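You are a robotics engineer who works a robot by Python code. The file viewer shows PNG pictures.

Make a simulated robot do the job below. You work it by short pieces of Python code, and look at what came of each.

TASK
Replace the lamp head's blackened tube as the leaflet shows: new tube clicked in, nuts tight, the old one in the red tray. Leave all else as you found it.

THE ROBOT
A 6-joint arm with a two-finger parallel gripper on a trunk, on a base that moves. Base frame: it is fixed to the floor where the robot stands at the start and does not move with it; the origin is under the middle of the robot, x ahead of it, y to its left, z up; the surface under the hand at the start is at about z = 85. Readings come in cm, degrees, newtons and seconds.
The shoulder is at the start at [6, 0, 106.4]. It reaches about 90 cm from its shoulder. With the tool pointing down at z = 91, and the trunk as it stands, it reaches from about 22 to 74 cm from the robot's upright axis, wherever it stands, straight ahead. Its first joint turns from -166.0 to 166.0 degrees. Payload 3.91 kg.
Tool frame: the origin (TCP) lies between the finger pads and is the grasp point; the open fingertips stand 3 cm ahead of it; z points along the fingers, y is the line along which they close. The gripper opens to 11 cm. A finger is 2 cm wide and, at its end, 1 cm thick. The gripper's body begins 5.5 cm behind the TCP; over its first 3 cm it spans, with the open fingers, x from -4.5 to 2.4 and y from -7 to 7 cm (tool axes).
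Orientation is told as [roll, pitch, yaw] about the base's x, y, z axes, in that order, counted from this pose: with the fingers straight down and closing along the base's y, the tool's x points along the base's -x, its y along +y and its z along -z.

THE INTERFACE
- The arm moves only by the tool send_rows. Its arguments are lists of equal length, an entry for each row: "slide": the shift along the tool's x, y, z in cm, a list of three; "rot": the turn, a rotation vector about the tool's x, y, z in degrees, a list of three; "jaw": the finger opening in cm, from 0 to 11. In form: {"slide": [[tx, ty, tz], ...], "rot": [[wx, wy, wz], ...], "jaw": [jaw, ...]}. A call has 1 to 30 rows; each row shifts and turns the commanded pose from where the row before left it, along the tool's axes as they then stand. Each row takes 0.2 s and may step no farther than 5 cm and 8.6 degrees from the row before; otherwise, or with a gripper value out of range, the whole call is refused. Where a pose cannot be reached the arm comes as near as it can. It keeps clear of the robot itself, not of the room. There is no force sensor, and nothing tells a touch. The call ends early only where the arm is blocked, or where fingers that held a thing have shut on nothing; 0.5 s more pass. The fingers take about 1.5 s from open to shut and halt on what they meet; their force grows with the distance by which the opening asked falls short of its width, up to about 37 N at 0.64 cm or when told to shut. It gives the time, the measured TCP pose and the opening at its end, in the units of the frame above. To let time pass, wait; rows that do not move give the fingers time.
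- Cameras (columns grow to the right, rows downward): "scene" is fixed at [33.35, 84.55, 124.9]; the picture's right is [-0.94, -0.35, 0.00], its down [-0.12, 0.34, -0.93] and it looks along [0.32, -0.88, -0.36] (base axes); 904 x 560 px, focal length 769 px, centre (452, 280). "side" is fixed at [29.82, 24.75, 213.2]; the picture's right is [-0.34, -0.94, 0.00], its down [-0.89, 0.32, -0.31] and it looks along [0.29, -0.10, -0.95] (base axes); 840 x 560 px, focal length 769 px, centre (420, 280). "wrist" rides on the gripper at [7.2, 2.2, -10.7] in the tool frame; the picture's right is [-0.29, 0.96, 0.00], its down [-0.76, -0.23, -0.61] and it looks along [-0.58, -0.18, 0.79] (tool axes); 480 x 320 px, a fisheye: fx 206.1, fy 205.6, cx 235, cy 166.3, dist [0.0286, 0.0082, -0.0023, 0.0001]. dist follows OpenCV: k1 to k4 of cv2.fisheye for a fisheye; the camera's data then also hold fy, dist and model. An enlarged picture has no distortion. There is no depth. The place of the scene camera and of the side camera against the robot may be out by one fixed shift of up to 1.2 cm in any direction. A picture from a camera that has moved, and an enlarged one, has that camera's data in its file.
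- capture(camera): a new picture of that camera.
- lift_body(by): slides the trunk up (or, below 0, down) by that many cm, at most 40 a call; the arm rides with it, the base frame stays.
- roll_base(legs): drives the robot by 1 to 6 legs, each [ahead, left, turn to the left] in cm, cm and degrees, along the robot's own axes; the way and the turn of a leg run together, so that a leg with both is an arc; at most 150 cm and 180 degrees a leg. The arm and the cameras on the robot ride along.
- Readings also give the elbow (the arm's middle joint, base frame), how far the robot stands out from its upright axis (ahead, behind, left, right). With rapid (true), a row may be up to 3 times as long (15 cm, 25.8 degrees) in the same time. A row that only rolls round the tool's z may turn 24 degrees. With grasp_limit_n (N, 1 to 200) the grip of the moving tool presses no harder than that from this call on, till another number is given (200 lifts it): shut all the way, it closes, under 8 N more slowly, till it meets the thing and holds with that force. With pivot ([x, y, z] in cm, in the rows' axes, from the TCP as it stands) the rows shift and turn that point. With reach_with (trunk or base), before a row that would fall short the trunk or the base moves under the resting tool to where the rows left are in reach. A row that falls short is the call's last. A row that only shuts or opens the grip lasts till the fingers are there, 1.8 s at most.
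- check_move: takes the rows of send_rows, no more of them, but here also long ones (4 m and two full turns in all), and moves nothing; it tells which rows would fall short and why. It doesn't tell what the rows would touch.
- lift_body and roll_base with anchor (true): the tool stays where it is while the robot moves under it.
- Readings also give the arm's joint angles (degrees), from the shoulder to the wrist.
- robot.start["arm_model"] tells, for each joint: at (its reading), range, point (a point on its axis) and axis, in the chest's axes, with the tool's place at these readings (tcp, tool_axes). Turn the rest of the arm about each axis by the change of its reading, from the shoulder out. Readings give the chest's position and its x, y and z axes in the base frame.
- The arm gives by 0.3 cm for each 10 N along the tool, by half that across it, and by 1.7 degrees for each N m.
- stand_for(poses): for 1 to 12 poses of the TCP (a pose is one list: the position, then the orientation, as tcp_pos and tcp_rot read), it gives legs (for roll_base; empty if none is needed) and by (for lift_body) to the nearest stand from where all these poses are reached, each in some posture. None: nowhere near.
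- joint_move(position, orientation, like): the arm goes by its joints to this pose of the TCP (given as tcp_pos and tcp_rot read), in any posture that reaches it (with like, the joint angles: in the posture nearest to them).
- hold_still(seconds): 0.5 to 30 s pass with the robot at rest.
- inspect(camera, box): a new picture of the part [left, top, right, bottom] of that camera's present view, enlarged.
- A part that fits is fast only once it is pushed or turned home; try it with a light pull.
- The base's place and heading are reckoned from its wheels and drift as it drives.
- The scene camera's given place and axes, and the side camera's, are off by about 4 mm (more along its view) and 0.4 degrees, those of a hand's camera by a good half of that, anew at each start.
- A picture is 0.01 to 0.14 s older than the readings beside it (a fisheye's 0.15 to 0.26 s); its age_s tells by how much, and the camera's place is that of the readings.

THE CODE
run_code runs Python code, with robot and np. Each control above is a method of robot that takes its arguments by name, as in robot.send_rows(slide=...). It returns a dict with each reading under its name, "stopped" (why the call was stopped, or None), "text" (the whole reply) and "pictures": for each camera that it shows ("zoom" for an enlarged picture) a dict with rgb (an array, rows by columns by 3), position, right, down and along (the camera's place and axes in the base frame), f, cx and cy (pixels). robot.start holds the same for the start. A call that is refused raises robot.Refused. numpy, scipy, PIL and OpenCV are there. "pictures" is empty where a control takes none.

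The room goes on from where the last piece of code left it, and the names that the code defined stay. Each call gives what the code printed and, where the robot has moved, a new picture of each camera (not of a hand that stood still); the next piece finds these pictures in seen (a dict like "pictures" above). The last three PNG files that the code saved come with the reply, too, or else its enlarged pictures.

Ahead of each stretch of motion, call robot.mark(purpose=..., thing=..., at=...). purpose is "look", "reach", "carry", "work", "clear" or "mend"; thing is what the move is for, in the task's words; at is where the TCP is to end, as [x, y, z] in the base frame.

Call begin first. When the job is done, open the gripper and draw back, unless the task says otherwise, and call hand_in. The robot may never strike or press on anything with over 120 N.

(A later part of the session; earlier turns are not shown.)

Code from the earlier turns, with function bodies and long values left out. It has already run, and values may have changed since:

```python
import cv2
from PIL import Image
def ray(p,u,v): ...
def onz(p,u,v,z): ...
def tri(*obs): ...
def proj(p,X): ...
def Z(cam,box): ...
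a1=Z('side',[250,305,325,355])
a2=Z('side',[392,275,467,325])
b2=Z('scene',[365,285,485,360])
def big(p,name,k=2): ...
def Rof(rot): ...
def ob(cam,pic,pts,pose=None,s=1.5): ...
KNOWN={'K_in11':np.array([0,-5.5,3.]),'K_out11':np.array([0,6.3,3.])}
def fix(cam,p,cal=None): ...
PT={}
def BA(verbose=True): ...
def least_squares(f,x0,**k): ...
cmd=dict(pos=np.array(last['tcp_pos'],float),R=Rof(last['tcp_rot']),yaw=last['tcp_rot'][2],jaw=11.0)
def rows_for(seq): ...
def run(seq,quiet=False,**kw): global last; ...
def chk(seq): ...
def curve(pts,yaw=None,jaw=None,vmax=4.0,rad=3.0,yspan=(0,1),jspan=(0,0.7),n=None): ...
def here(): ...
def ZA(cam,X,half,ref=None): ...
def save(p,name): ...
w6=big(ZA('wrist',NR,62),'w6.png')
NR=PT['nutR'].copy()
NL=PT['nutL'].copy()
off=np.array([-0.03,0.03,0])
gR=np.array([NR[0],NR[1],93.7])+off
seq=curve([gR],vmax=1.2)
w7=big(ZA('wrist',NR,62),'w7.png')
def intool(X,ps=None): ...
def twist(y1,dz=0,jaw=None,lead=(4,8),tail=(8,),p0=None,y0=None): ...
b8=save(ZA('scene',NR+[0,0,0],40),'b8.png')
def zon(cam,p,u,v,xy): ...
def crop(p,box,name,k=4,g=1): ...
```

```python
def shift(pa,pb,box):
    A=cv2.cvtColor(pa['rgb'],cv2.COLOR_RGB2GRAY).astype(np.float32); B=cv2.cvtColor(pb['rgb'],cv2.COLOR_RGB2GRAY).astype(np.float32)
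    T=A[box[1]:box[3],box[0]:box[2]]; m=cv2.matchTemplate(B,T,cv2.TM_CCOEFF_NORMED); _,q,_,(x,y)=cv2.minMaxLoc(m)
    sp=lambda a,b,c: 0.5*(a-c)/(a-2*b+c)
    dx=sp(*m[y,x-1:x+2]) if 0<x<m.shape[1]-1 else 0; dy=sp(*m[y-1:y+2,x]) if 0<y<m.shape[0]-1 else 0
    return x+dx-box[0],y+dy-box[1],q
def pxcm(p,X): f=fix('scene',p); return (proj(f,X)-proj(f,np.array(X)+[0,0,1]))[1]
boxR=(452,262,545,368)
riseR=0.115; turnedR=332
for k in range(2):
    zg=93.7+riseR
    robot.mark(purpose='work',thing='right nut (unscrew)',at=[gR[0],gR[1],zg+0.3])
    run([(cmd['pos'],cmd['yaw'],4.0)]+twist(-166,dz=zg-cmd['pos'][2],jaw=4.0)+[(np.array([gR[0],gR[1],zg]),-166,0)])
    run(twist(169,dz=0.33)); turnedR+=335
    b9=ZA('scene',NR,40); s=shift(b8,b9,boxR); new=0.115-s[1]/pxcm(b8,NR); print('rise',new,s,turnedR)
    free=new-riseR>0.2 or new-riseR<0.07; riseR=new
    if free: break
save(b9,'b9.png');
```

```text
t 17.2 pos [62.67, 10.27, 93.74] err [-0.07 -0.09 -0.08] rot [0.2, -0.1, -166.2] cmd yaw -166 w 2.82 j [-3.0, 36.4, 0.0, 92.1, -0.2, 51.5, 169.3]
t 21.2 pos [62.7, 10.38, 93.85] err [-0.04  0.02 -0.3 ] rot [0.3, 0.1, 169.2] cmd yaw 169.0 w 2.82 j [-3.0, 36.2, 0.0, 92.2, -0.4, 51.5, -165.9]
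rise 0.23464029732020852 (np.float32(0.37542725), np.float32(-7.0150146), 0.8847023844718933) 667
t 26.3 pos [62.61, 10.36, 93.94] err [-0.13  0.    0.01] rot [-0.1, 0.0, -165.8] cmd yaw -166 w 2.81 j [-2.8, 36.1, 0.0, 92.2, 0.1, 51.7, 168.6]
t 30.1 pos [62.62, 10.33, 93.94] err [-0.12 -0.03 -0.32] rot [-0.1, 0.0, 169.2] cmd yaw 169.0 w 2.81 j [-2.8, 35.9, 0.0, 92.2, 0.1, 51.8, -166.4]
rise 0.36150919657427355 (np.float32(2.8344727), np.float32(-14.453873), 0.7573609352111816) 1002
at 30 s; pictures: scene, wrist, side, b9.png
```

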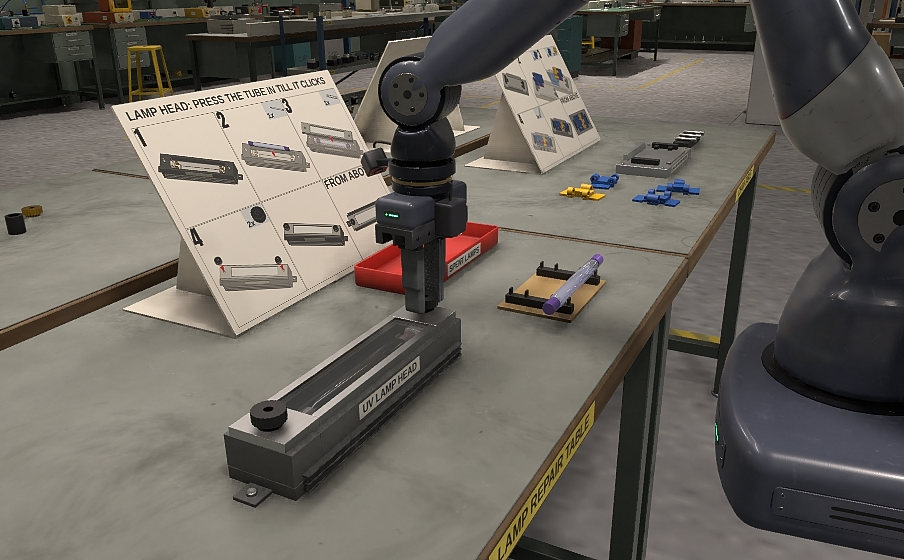

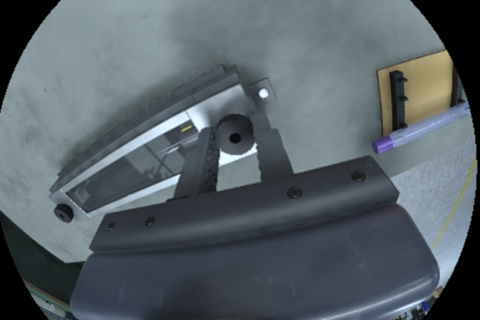

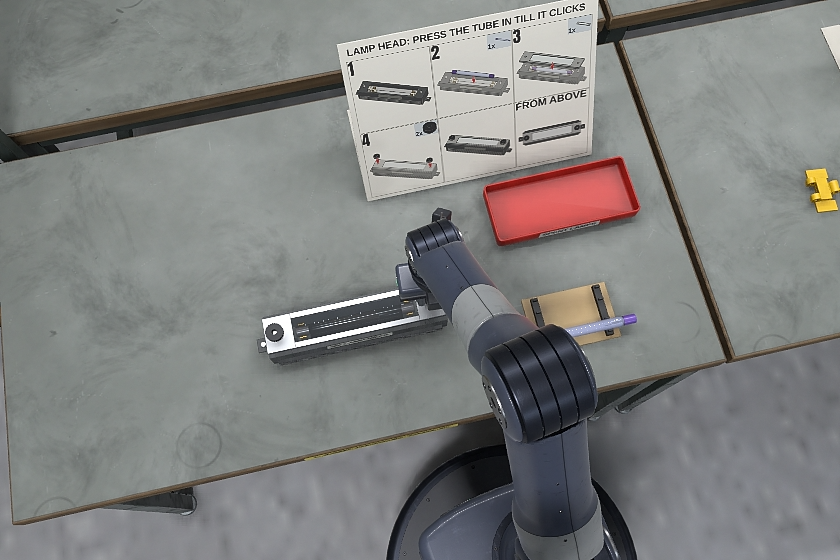

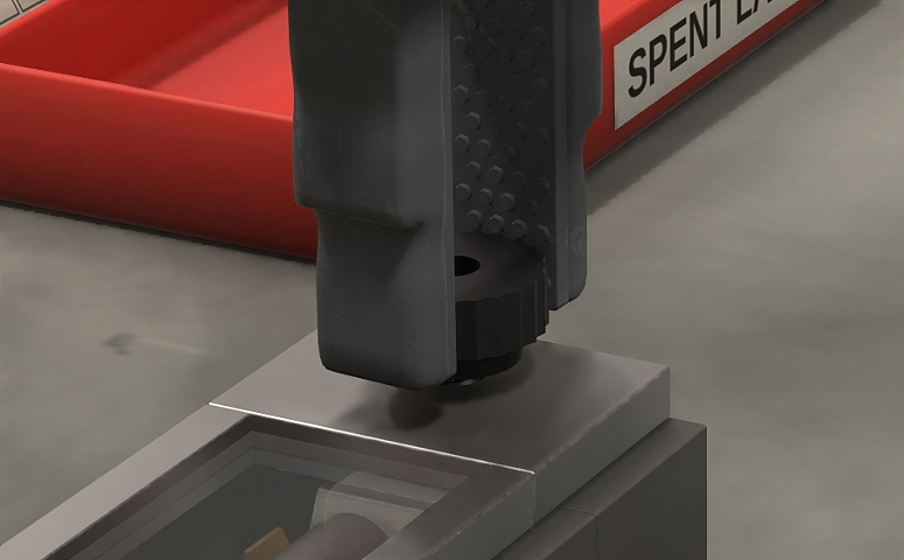

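```python
riseR=0.35
for k in range(2):
    zg=93.7+riseR
    robot.mark(purpose='work',thing='right nut (unscrew)',at=[gR[0],gR[1],zg+0.3])
    run([(cmd['pos'],cmd['yaw'],4.0)]+twist(-166,dz=zg-cmd['pos'][2],jaw=4.0)+[(np.array([gR[0],gR[1],zg]),-166,0)])
    run(twist(169,dz=0.42)); turnedR+=335
    b9=ZA('scene',NR,40); s=shift(b8,b9,boxR); new=0.115-s[1]/pxcm(b8,NR); print('rise',new,s,turnedR)
    free=new-riseR>0.17 or new-riseR<0.07; riseR=new
    if free: break
save(b9,'b9.png');
```

```text
t 35.0 pos [62.62, 10.34, 93.97] err [-0.12 -0.02 -0.08] rot [0.2, -0.1, -166.0] cmd yaw -166 w 2.85 j [-3.0, 35.9, 0.0, 92.2, -0.3, 52.0, 169.2]
t 38.8 pos [62.63, 10.17, 94.21] err [-0.11 -0.19 -0.26] rot [0.0, -0.2, 169.1] cmd yaw 169.0 w 2.82 j [-2.8, 35.8, 0.0, 92.0, 0.1, 52.4, -166.3]
rise 0.48499423468617286 (np.float32(3.493805), np.float32(-21.69432), 0.6488509774208069) 1337
t 43.5 pos [62.64, 10.15, 94.26] err [-0.1  -0.21  0.08] rot [0.1, 0.0, -166.0] cmd yaw -166 w 2.85 j [-3.0, 35.7, 0.0, 92.1, -0.3, 52.2, 169.1]
t 47.3 pos [62.59, 10.26, 94.6] err [-0.15 -0.1  -0.  ] rot [0.0, 0.0, 169.2] cmd yaw 169.0 w 2.85 j [-2.9, 35.3, 0.0, 92.0, -0.1, 52.6, -166.2]
rise 0.8211069188529072 (np.float32(2.9059143), np.float32(-41.402023), 0.7235556244850159) 1672
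at 47 s; pictures: scene, wrist, side, b9.png
```

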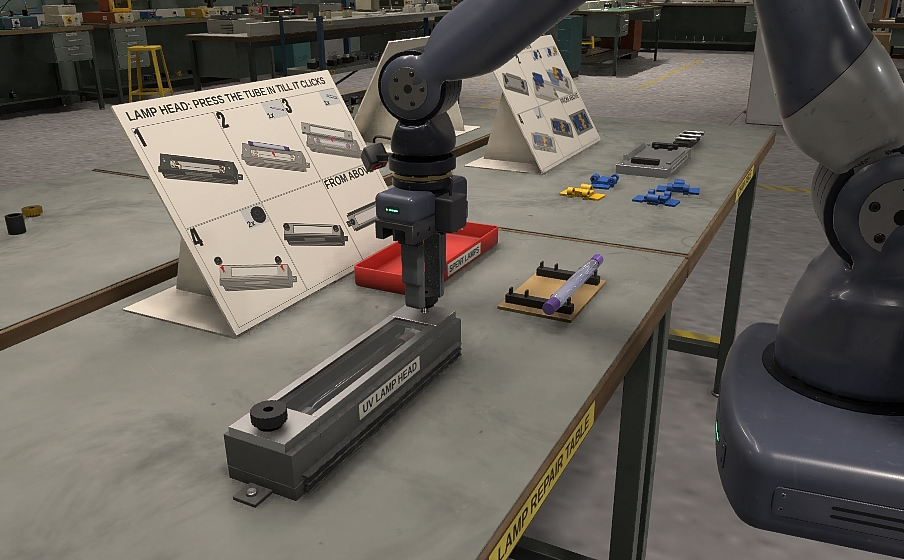

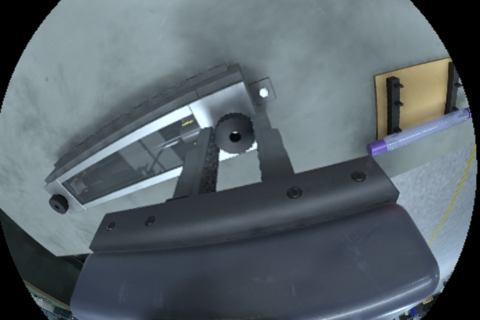

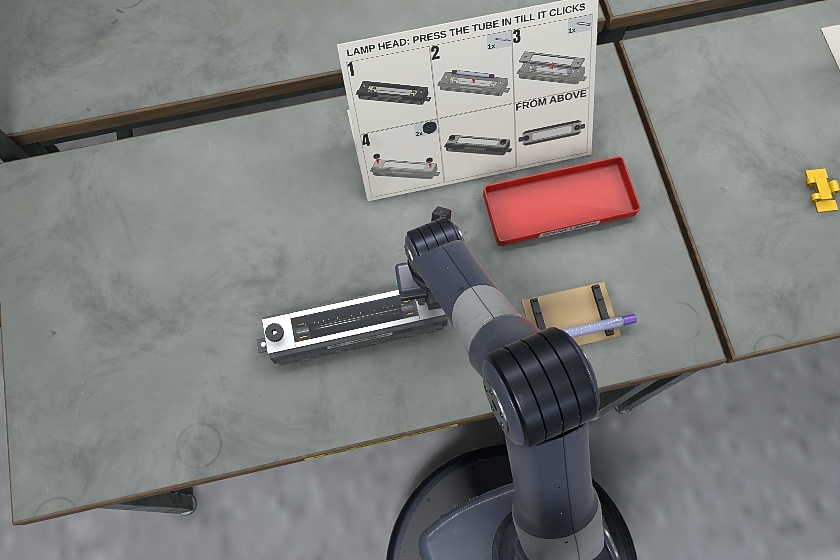

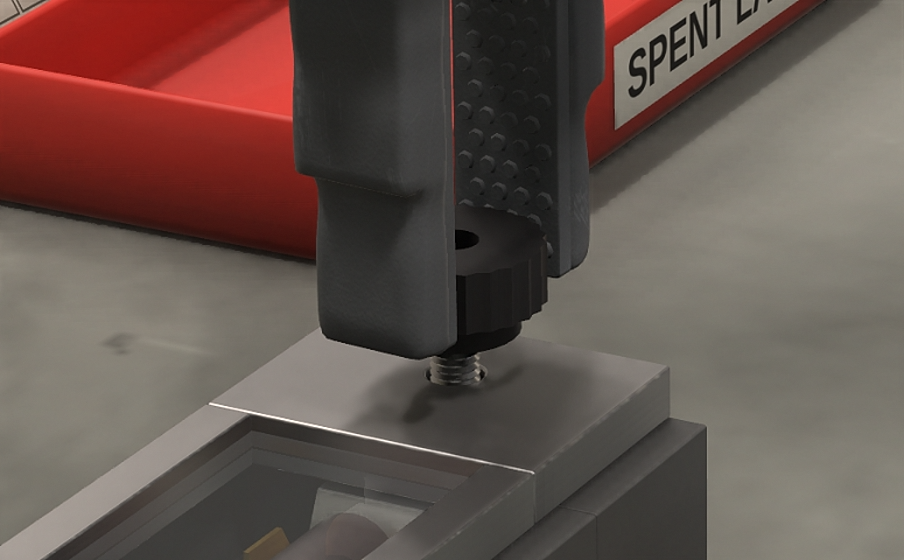

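```python
def toolpt(X,ps=None):
    ps=ps or here(); return ps['pos']+Rof(ps['rot'])@np.array(X,float)
NB=[175,75,299,199]
w9=big(Z('wrist',NB),'w9.png'); poseRfree=here()
sR=np.array([54.3,14.0,88.52])
robot.mark(purpose='carry',thing='right nut',at=list(sR))
p=cmd['pos']
seq=curve([[p[0],p[1],98.0],[sR[0],sR[1],98.0],sR+[0,0,0.6]],yaw=20,rad=2.5,yspan=(0.1,0.95))
print(len(seq)); run(seq)
b10=save(ZA('scene',sR-[0,0,2],40),'b10.png'); pose5=here(); w10=big(ZA('wrist',NR,62),'w10.png')
```

```text
24
t 53.0 pos [54.2, 14.0, 89.05] err [-0.1   0.   -0.07] rot [-0.3, -0.2, 20.2] cmd yaw 20.0 w 2.85 j [-9.5, 33.8, 0.0, 109.5, -0.3, 36.4, -10.4]
at 53 s; pictures: scene, wrist, side, w9.png, b10.png, w10.png
```

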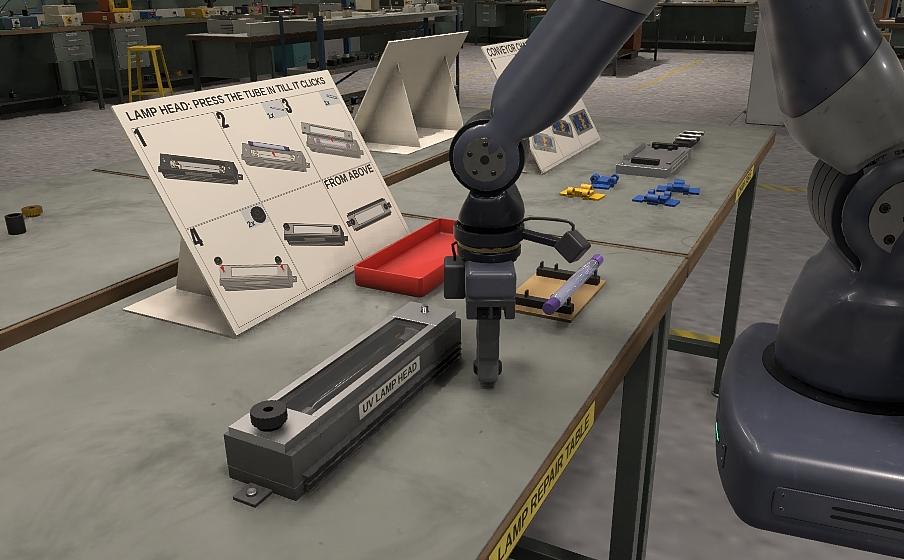

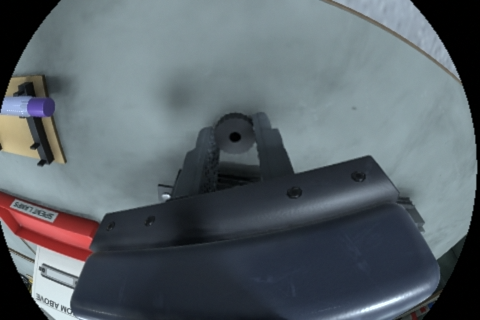

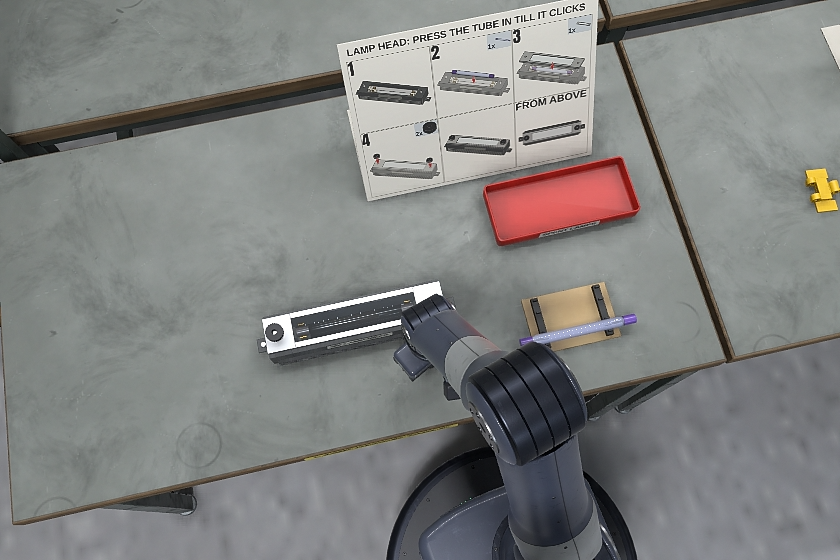

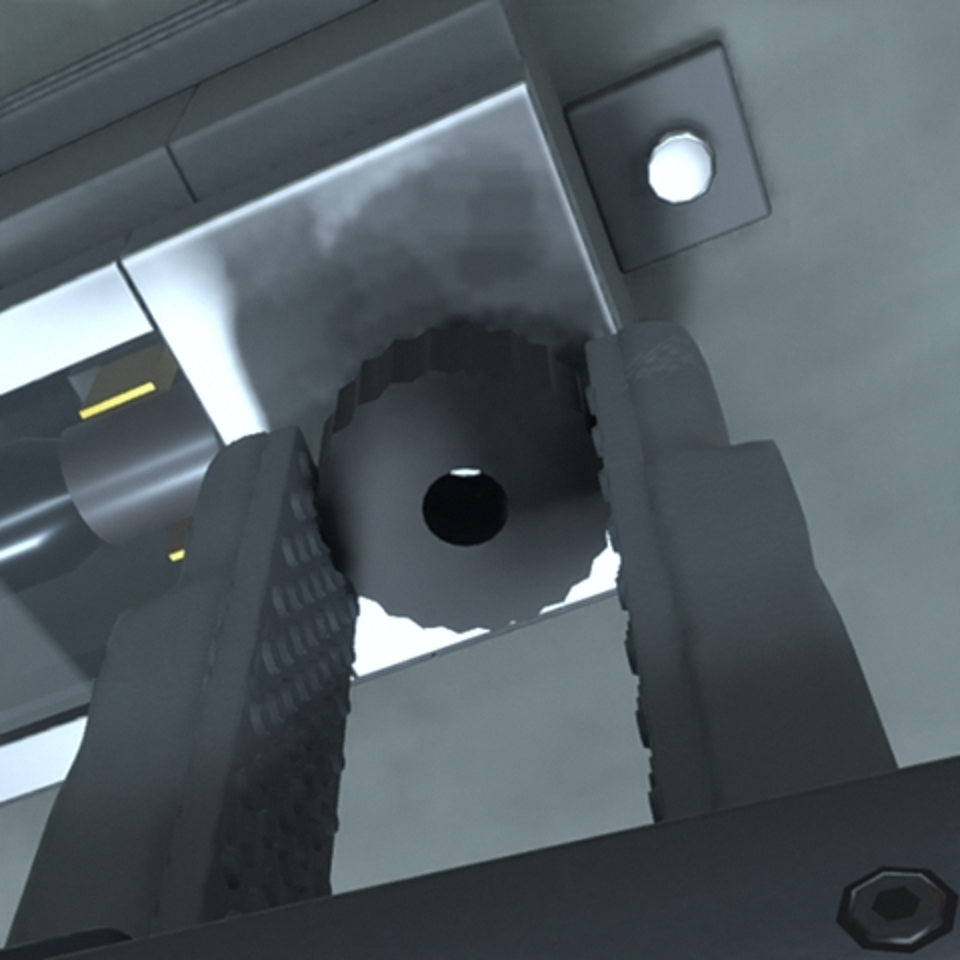

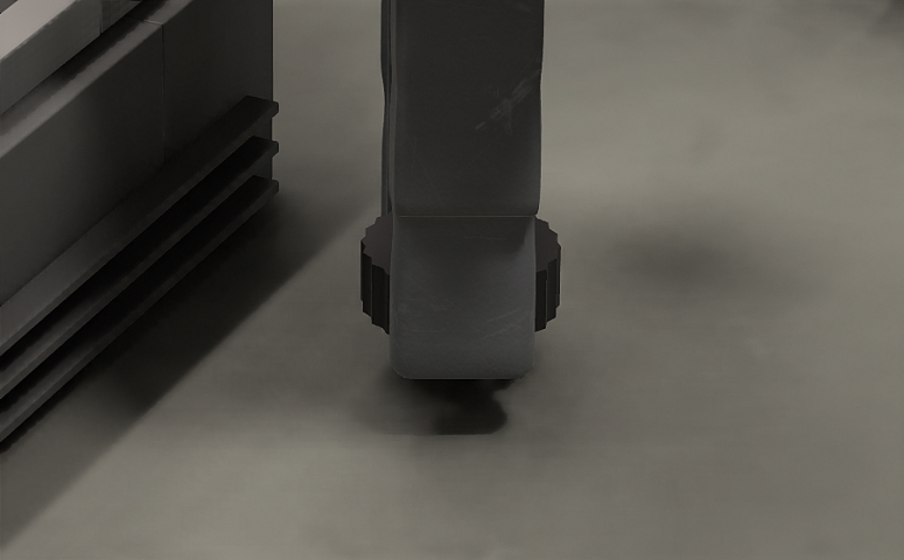

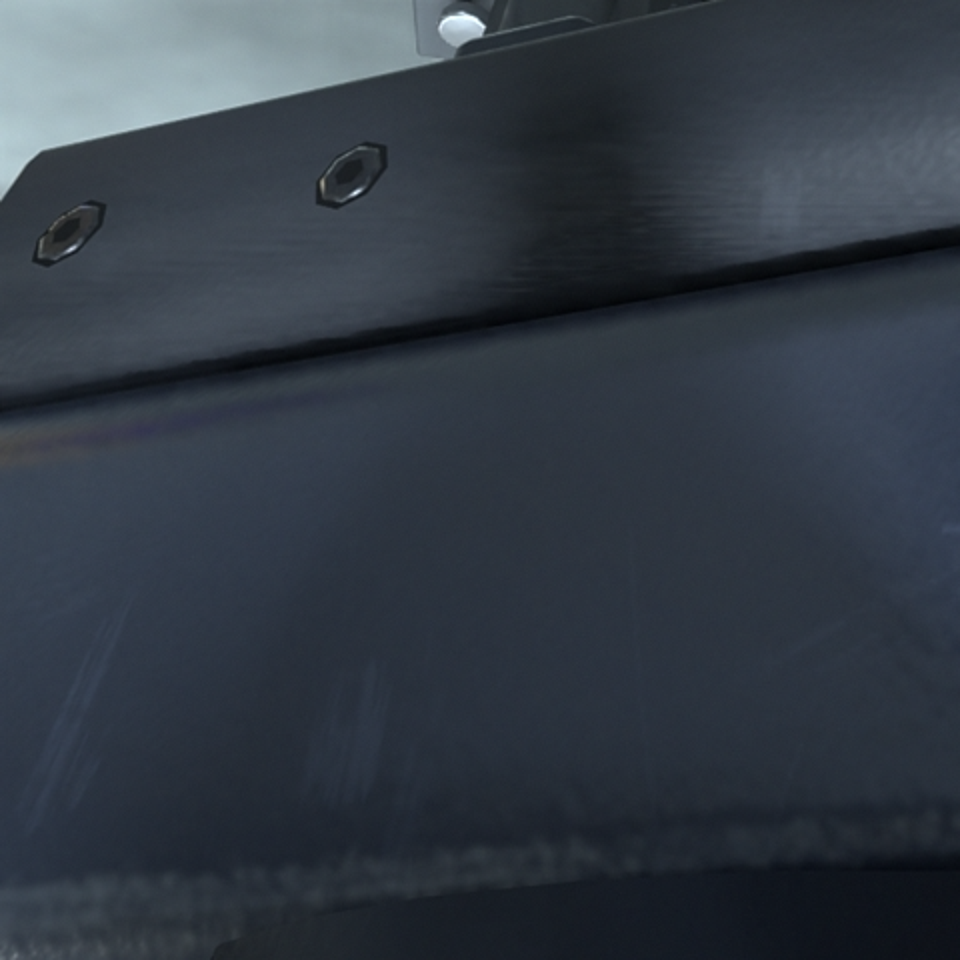

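```python
run(curve([sR],vmax=0.35)+[(sR,20,5.0)])
w11=big(Z('wrist',NB),'w11.png'); poseRset=here()
robot.mark(purpose='reach',thing='left nut',at=[NL[0],NL[1],93.7])
seq=curve([[sR[0],sR[1],99],[NL[0],NL[1],99],[NL[0],NL[1],96.3]],yaw=-138,rad=3.5,yspan=(0.1,1))
print(len(seq)); run(seq); pose6=here()
w12=big(ZA('wrist',NL,70),'w12.png'); b12=save(ZA('scene',NL+[0,0,4],95),'b12.png')
for n in ['nutL','cov_LN','cov_LF','seam_LN','boltL','bodyLF']: print(n,proj(fix('wrist',w12),PT[n]))
```

```text
t 54.3 pos [54.26, 13.86, 88.57] err [-0.04 -0.14  0.05] rot [-0.3, -0.2, 20.2] cmd yaw 20 w 4.94 j [-9.4, 34.7, 0.0, 109.4, -0.3, 35.6, -10.4]
24
t 60.1 pos [66.0, 36.4, 96.29] err [-0.09 -0.04 -0.01] rot [0.1, -0.1, -138.0] cmd yaw -138.0 w 4.94 j [-31.0, 48.0, 0.0, 65.3, 0.0, 66.7, 169.1]
nutL [482.56 529.89]
cov_LN [282.32 580.14]
cov_LF [486.69 230.89]
seam_LN [528.56 713.42]
boltL [327.58 279.29]
bodyLF [514.2  165.04]
at 60 s; pictures: scene, wrist, side, w11.png, w12.png, b12.png
```

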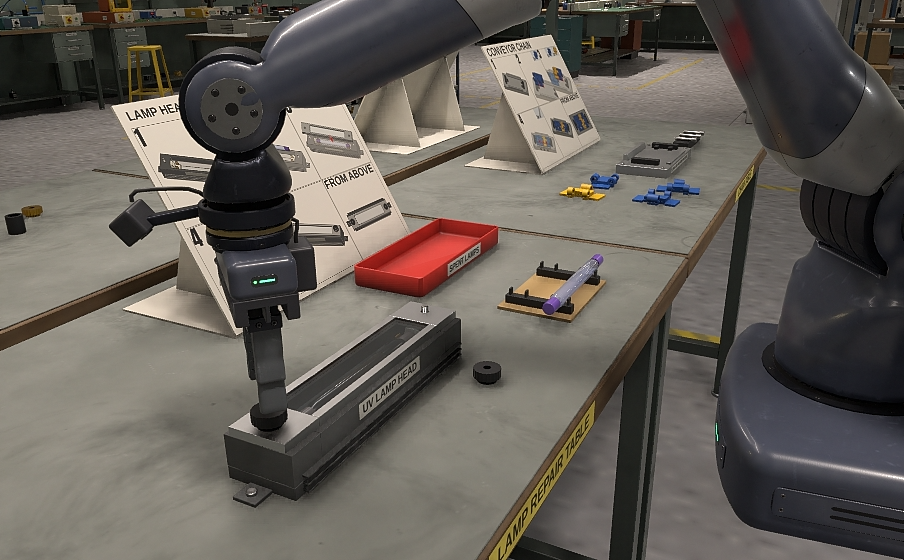

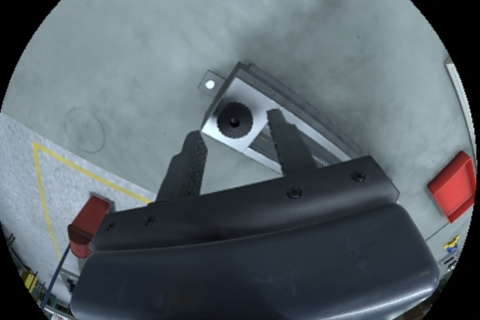

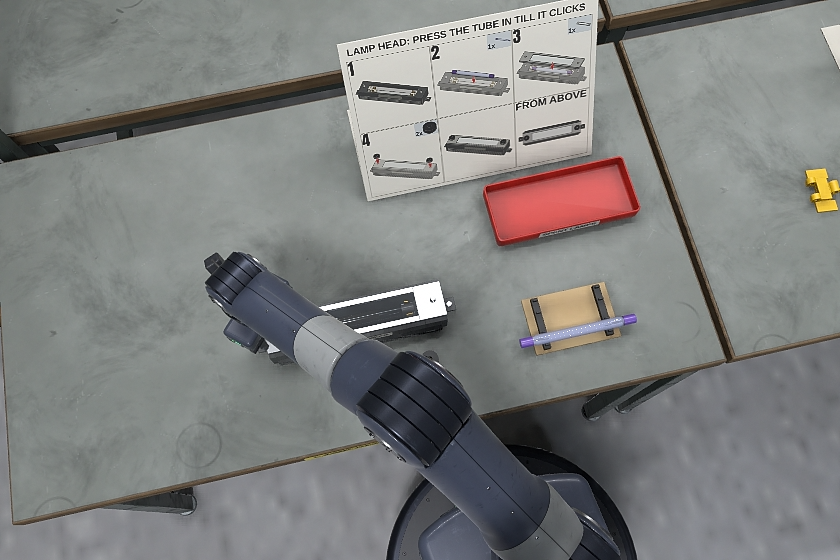

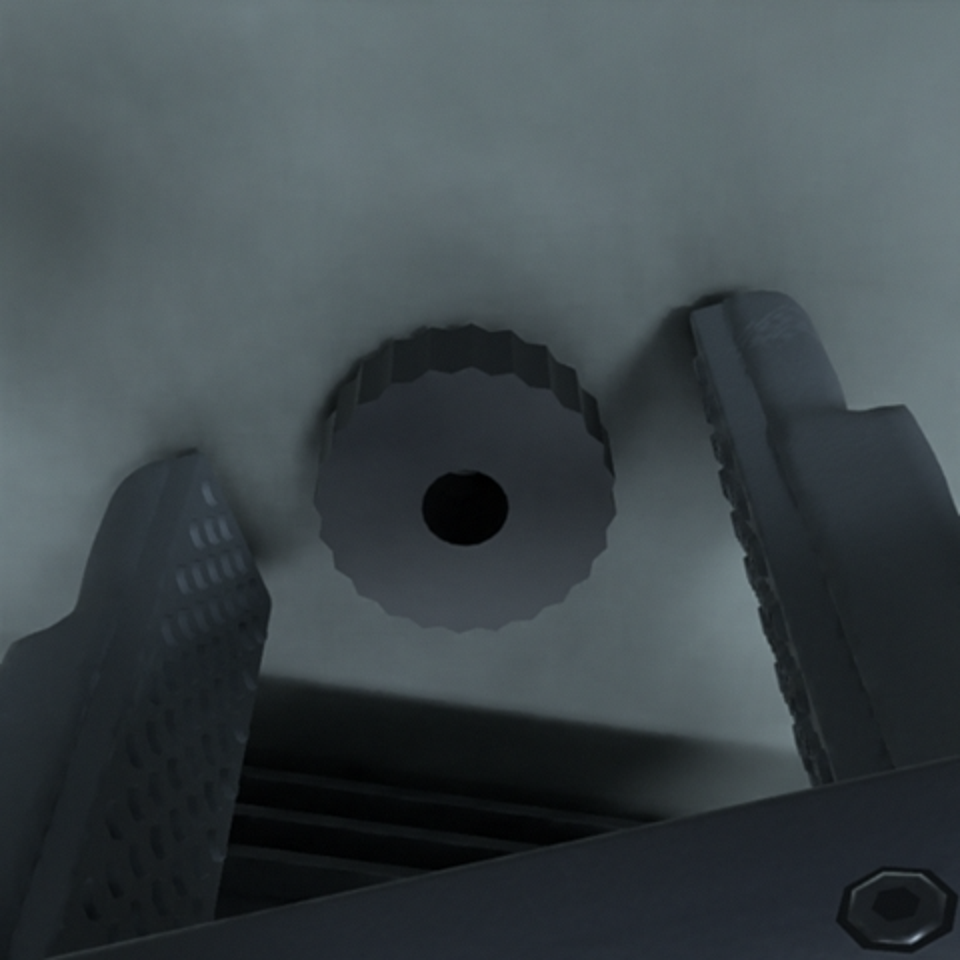

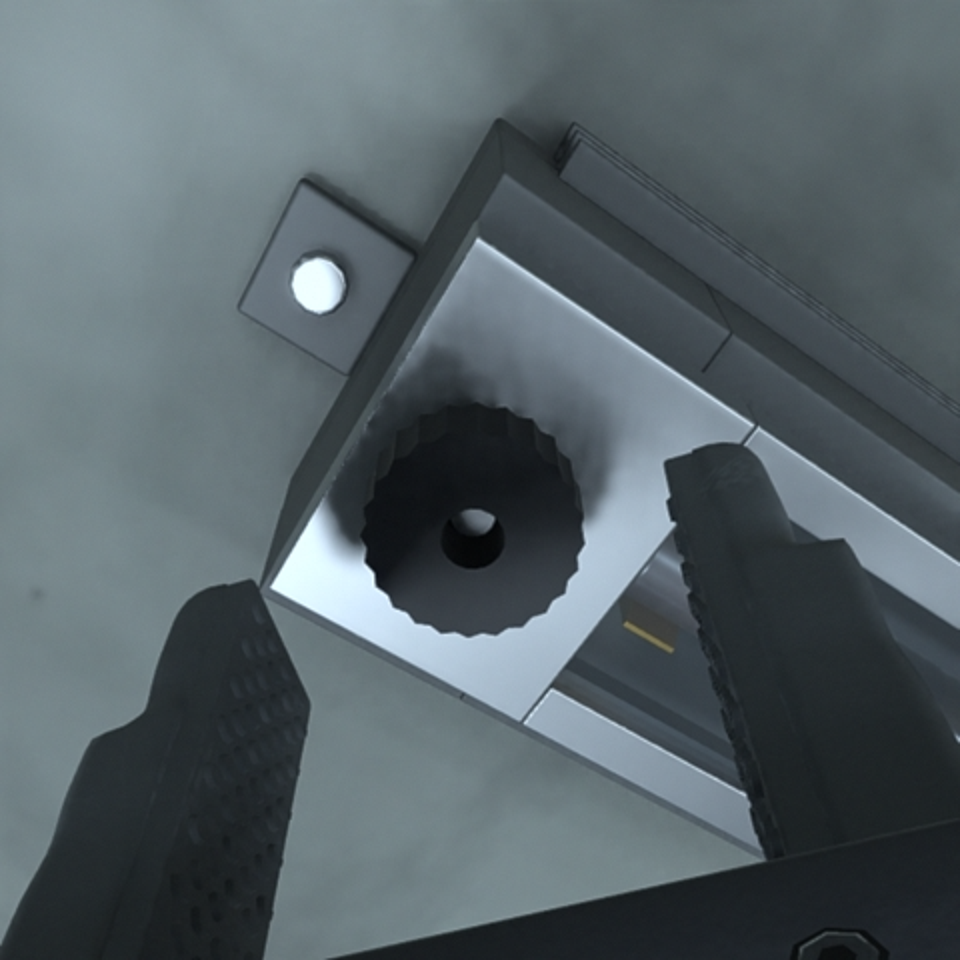

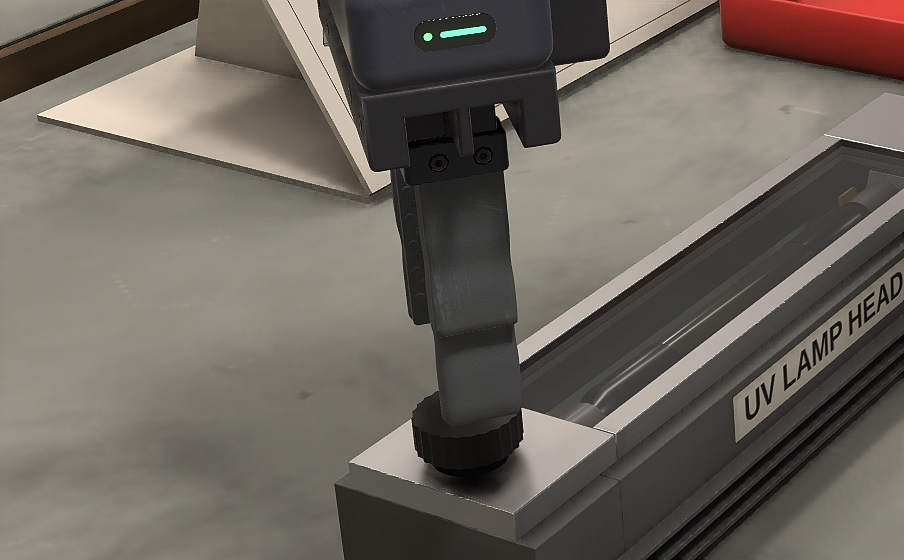

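```python
ob('wrist',w12,dict(nutL=(473,538),cov_LN=(271,589),cov_LF=(478,238),seam_LN=(522,723),boltL=(318,284),bodyLF=(506,173),tabLF=(302,179),tabLN=(237,306)),pose6,2)
KNOWN.update(K_s5a=np.array([0.555,-4.16,-4.89]),K_s5b=np.array([-0.555,-4.16,-4.89]))
ob('scene',b12,dict(K_s5a=(438,162),K_s5b=(483,156)),pose6,2)
ob('wrist',w11,dict(T_b2=(896,905)),poseRset,5)
ob('wrist',w10,dict(T_b3=(351,174),T_b4=(68,232),boltR=(463,29)),pose5,4)
BA()
b13=save(ZA('scene',[54.3,14,86],35),'b13.png'); b14=save(ZA('scene',[62.77,10.33,90.5],35),'b14.png'); a14=save(Z('side',[392,275,467,325]),'a14.png')
```

```text
rms 0.5303939282884726
{'scene': array([ 1.4 ,  0.  ,  1.2 , -0.09, -0.21,  0.48]), 'side': array([ 0.48,  0.9 ,  0.45,  0.31, -0.12,  0.01]), 'wrist': array([-0.07,  0.24,  0.1 , -0.09,  0.06,  0.08])}
[[-0.   -0.04  0.    0.01  0.03  0.01]
 [ 0.07 -0.07  0.03  0.02 -0.02  0.16]
 [-0.06  0.07 -0.03 -0.    0.02 -0.03]
 [ 0.04 -0.02 -0.02  0.01 -0.01  0.02]
 [ 0.    0.    0.    0.    0.    0.  ]
 [ 0.03 -0.    0.03 -0.01 -0.01  0.  ]]
T_b1 [ 2.32  4.67 -6.39] [0.03 0.04 0.05]
T_b2 [ 2.34  2.62 -6.38] [0.03 0.03 0.05]
T_b3 [ 2.26 -2.63 -6.41] [0.04 0.04 0.05]
T_b4 [ 2.27 -4.71 -6.42] [0.04 0.05 0.05]
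T_s1 [-0.55  7.22 -4.84] [0.02 0.04 0.05]
T_s2 [ 0.55  7.2  -4.83] [0.02 0.04 0.05]
bodyLF [69.8  37.77 89.43] [0.05 0.05 0.05]
bodyRF [66.04  8.15 89.44] [0.04 0.03 0.05]
bodyRN [58.99  9.04 89.44] [0.04 0.03 0.05]
boltL [66.42 39.43 85.76] [0.05 0.05 0.06]
boltR [62.37  7.38 85.76] [0.04 0.03 0.06]
cardLF [58.83 -4.53 85.52] [0.05 0.05 0.06]
cardLN [49.03 -3.3  85.52] [0.05 0.05 0.06]
cardRF [ 56.98 -19.28  85.52] [0.07 0.07 0.06]
cardRN [ 47.16 -18.04  85.52] [0.06 0.06 0.06]
cov_LF [69.11 37.85 90.34] [0.05 0.05 0.05]
cov_LN [63.34 38.55 90.34] [0.05 0.05 0.05]
cov_RF [65.38  8.24 90.35] [0.04 0.03 0.05]
cov_RN [59.64  8.96 90.35] [0.04 0.03 0.05]
nutL [66.02 36.46 91.86] [0.05 0.05 0.05]
nutR [62.74 10.35 91.86] [0.03 0.03 0.05]
seam_LN [62.76 34.06 90.35] [0.05 0.05 0.05]
seam_RF [65.96 12.73 90.35] [0.04 0.03 0.05]
seam_RN [60.19 13.46 90.35] [0.03 0.03 0.05]
tabLF [67.7  40.24 85.38] [0.05 0.05 0.06]
tabLN [65.36 40.55 85.38] [0.05 0.05 0.06]
tabRF [63.43  6.27 85.38] [0.04 0.04 0.06]
tabRN [61.06  6.57 85.38] [0.04 0.04 0.06]
at 60 s; pictures: b13.png, b14.png, a14.png
```

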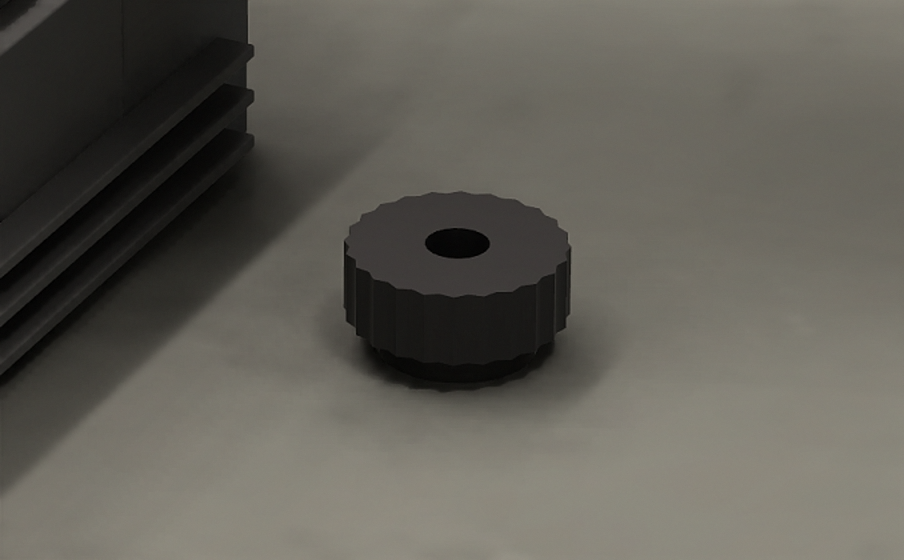

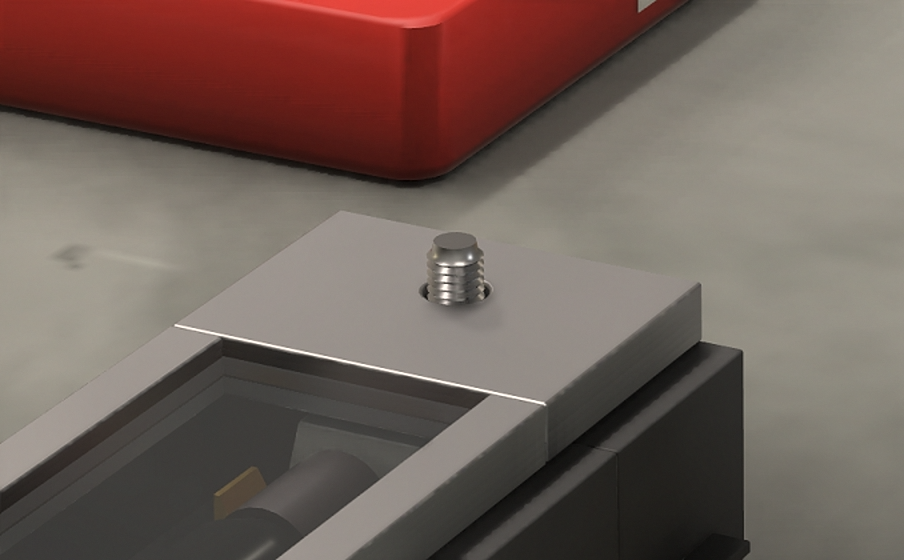

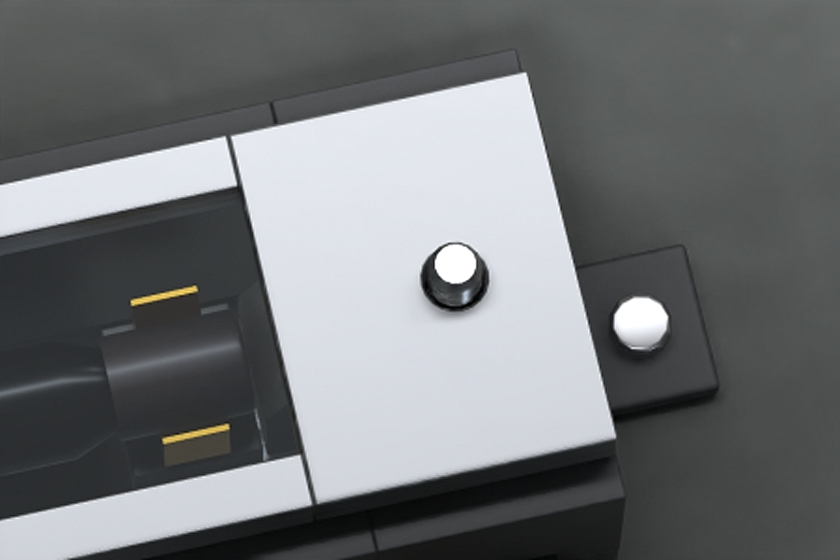

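```python
NR=PT['nutR'].copy(); NL=PT['nutL'].copy()
gL=np.array([NL[0]+0.03,NL[1]+0.06,93.7])
robot.mark(purpose='reach',thing='left nut',at=list(gL))
run(curve([gL],vmax=1.2)+[(gL,cmd['yaw'],0)])
w13=big(Z('wrist',NB),'w13.png'); pose7=here()
robot.mark(purpose='work',thing='left nut (unscrew)',at=list(gL+[0,0,.2]))
run(twist(200,dz=0.2))
b15=save(ZA('scene',NL,50),'b15.png')
```

```text
t 62.0 pos [65.97, 36.46, 93.61] err [-0.08 -0.06 -0.09] rot [0.1, 0.1, -138.0] cmd yaw -138.0 w 2.83 j [-31.1, 50.1, 0.0, 66.8, -0.1, 62.9, 169.3]
t 65.8 pos [65.95, 36.42, 93.76] err [-0.1  -0.1  -0.14] rot [0.0, -0.1, -160.1] cmd yaw 200.0 w 2.85 j [-31.1, 50.0, 0.0, 66.7, 0.0, 63.3, -168.8]
at 66 s; pictures: scene, wrist, side, w13.png, b15.png
```

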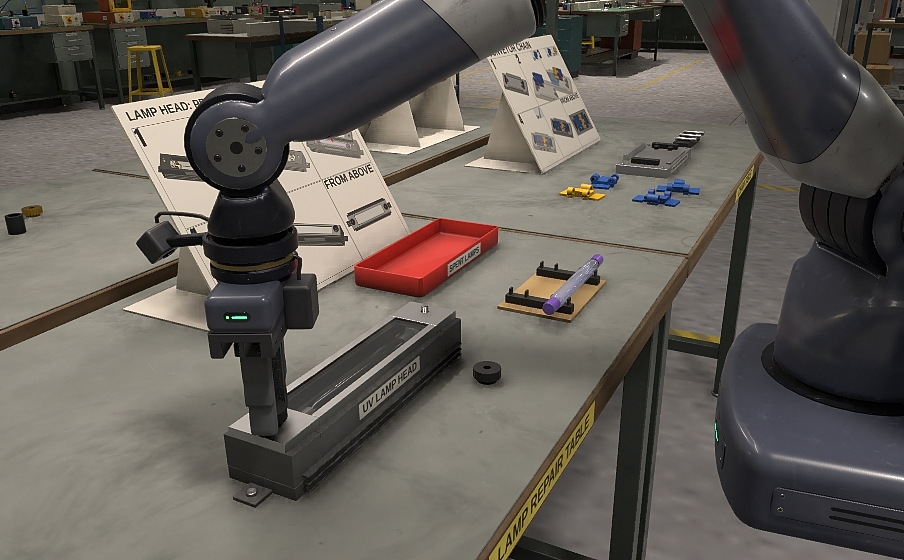

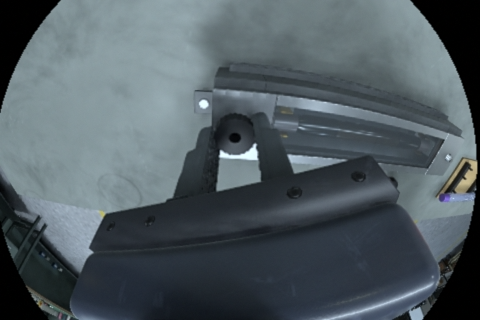

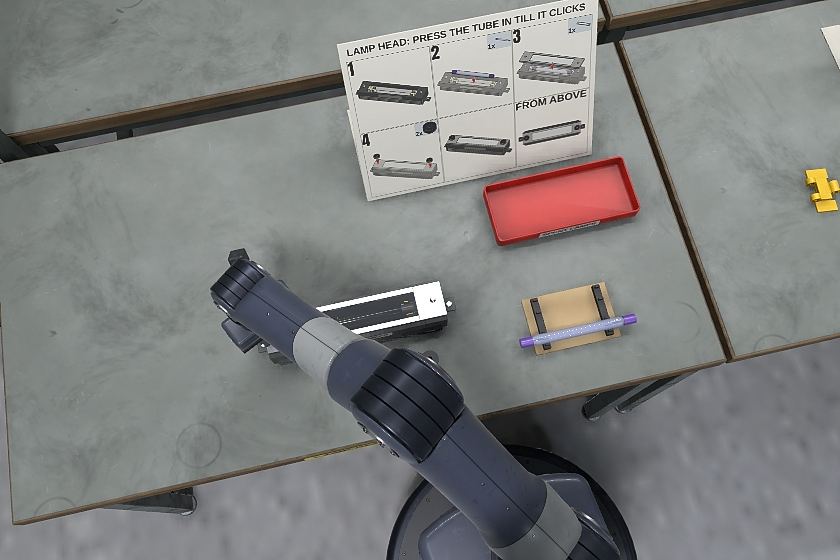

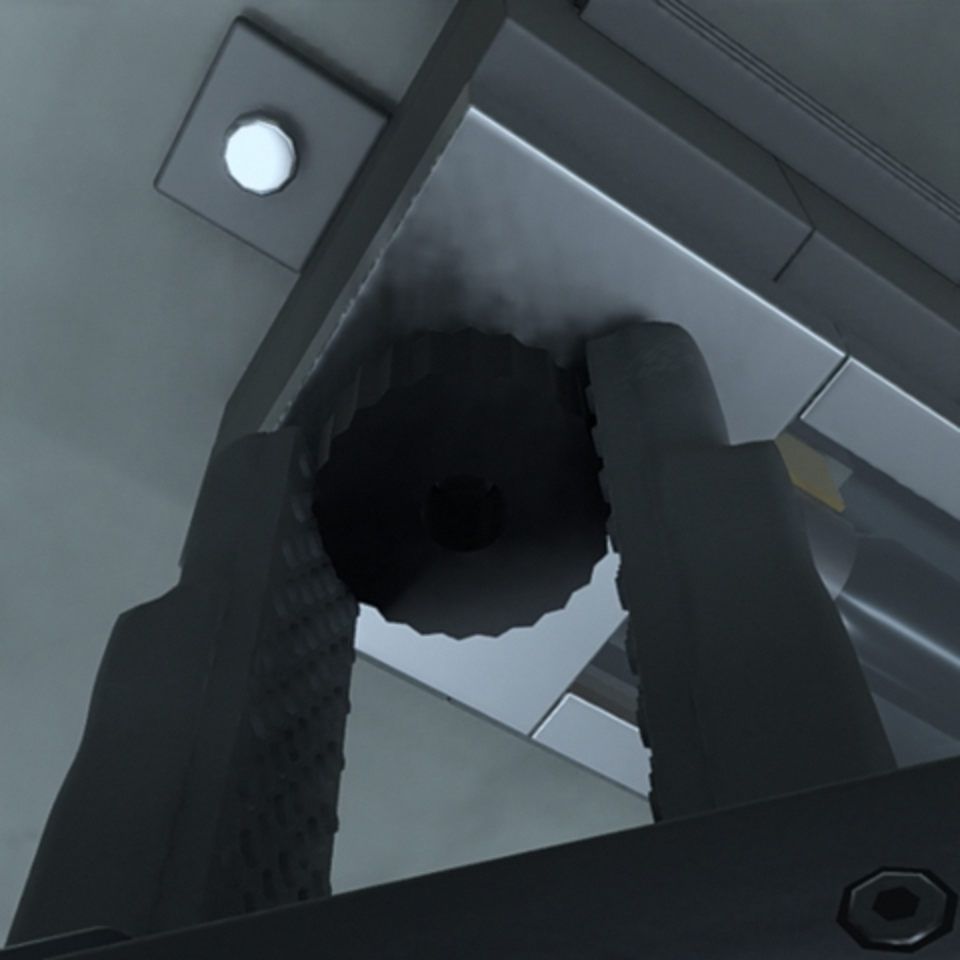

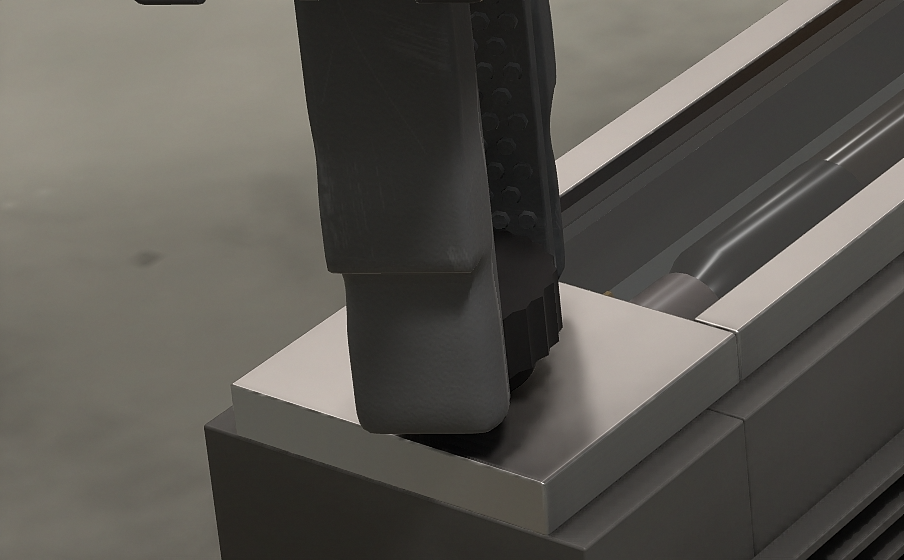

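```python
turnedL=338
for k in range(4):
    zg=93.7+turnedL/360*0.125
    robot.mark(purpose='work',thing='left nut (unscrew)',at=[gL[0],gL[1],zg+0.2])
    run([(cmd['pos'],cmd['yaw'],4.0)]+twist(-138,dz=zg-cmd['pos'][2],jaw=4.0)+[(np.array([gL[0],gL[1],zg]),-138,0)])
    ye=200 if k<3 else 110
    run(twist(ye,dz=0.2 if k<3 else 0.45)); turnedL+=ye+138
    b16=ZA('scene',NL,50)
    if k<3:
        s=shift(b15,b16,(505,270,555,370)); print('rise',0.117-s[1]/pxcm(b15,NL),s,turnedL)
save(b16,'b16.png'); w16=big(Z('wrist',NB),'w16.png'); poseLfree=here()
```

```text
t 70.5 pos [65.9, 36.44, 93.88] err [-0.15 -0.08  0.06] rot [0.1, -0.3, -138.2] cmd yaw -138 w 2.84 j [-31.1, 50.1, 0.0, 66.4, -0.1, 63.8, 169.3]
t 74.3 pos [65.97, 36.37, 93.99] err [-0.08 -0.15 -0.03] rot [0.0, -0.2, -160.1] cmd yaw 200.0 w 2.81 j [-31.0, 49.8, 0.0, 66.5, 0.2, 63.7, -169.0]
rise 0.2902802312044036 (np.float32(1.406311), np.float32(-10.297699), 0.832425594329834) 676
t 79.0 pos [65.88, 36.36, 93.94] err [-0.17 -0.16  0.01] rot [0.0, -0.1, -137.7] cmd yaw -138 w 2.9 j [-31.0, 49.8, 0.0, 66.7, 0.0, 63.5, 168.9]
t 82.9 pos [65.83, 36.44, 94.04] err [-0.22 -0.08 -0.09] rot [-0.1, -0.3, -159.8] cmd yaw 200.0 w 2.9 j [-31.0, 49.8, 0.0, 66.5, 0.2, 63.9, -169.3]
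rise 0.4019388725201886 (np.float32(3.0507507), np.float32(-16.93335), 0.7376773357391357) 1014
t 87.8 pos [65.82, 36.44, 94.2] err [-0.23 -0.08  0.15] rot [0.3, -0.2, -138.2] cmd yaw -138 w 2.9 j [-31.1, 49.7, 0.0, 66.4, -0.2, 64.0, 169.5]
t 91.6 pos [65.82, 36.39, 94.36] err [-0.23 -0.13  0.11] rot [0.0, -0.1, -160.2] cmd yaw 200.0 w 2.9 j [-31.1, 49.6, 0.0, 66.4, 0.0, 64.0, -168.7]
rise 0.5503194583095075 (np.float32(1.3068848), np.float32(-25.751312), 0.7924203872680664) 1352
t 96.3 pos [65.87, 36.37, 94.34] err [-0.18 -0.15  0.17] rot [0.3, -0.2, -138.2] cmd yaw -138 w 2.83 j [-31.1, 49.6, 0.0, 66.4, -0.2, 64.0, 169.4]
t 99.4 pos [65.93, 36.48, 94.71] err [-0.12 -0.04  0.09] rot [0.2, 0.2, 110.2] cmd yaw 110.0 w 2.82 j [-31.1, 49.4, 0.0, 66.1, 0.0, 64.6, -78.9]
at 99 s; pictures: scene, wrist, side, b16.png, w16.png
```

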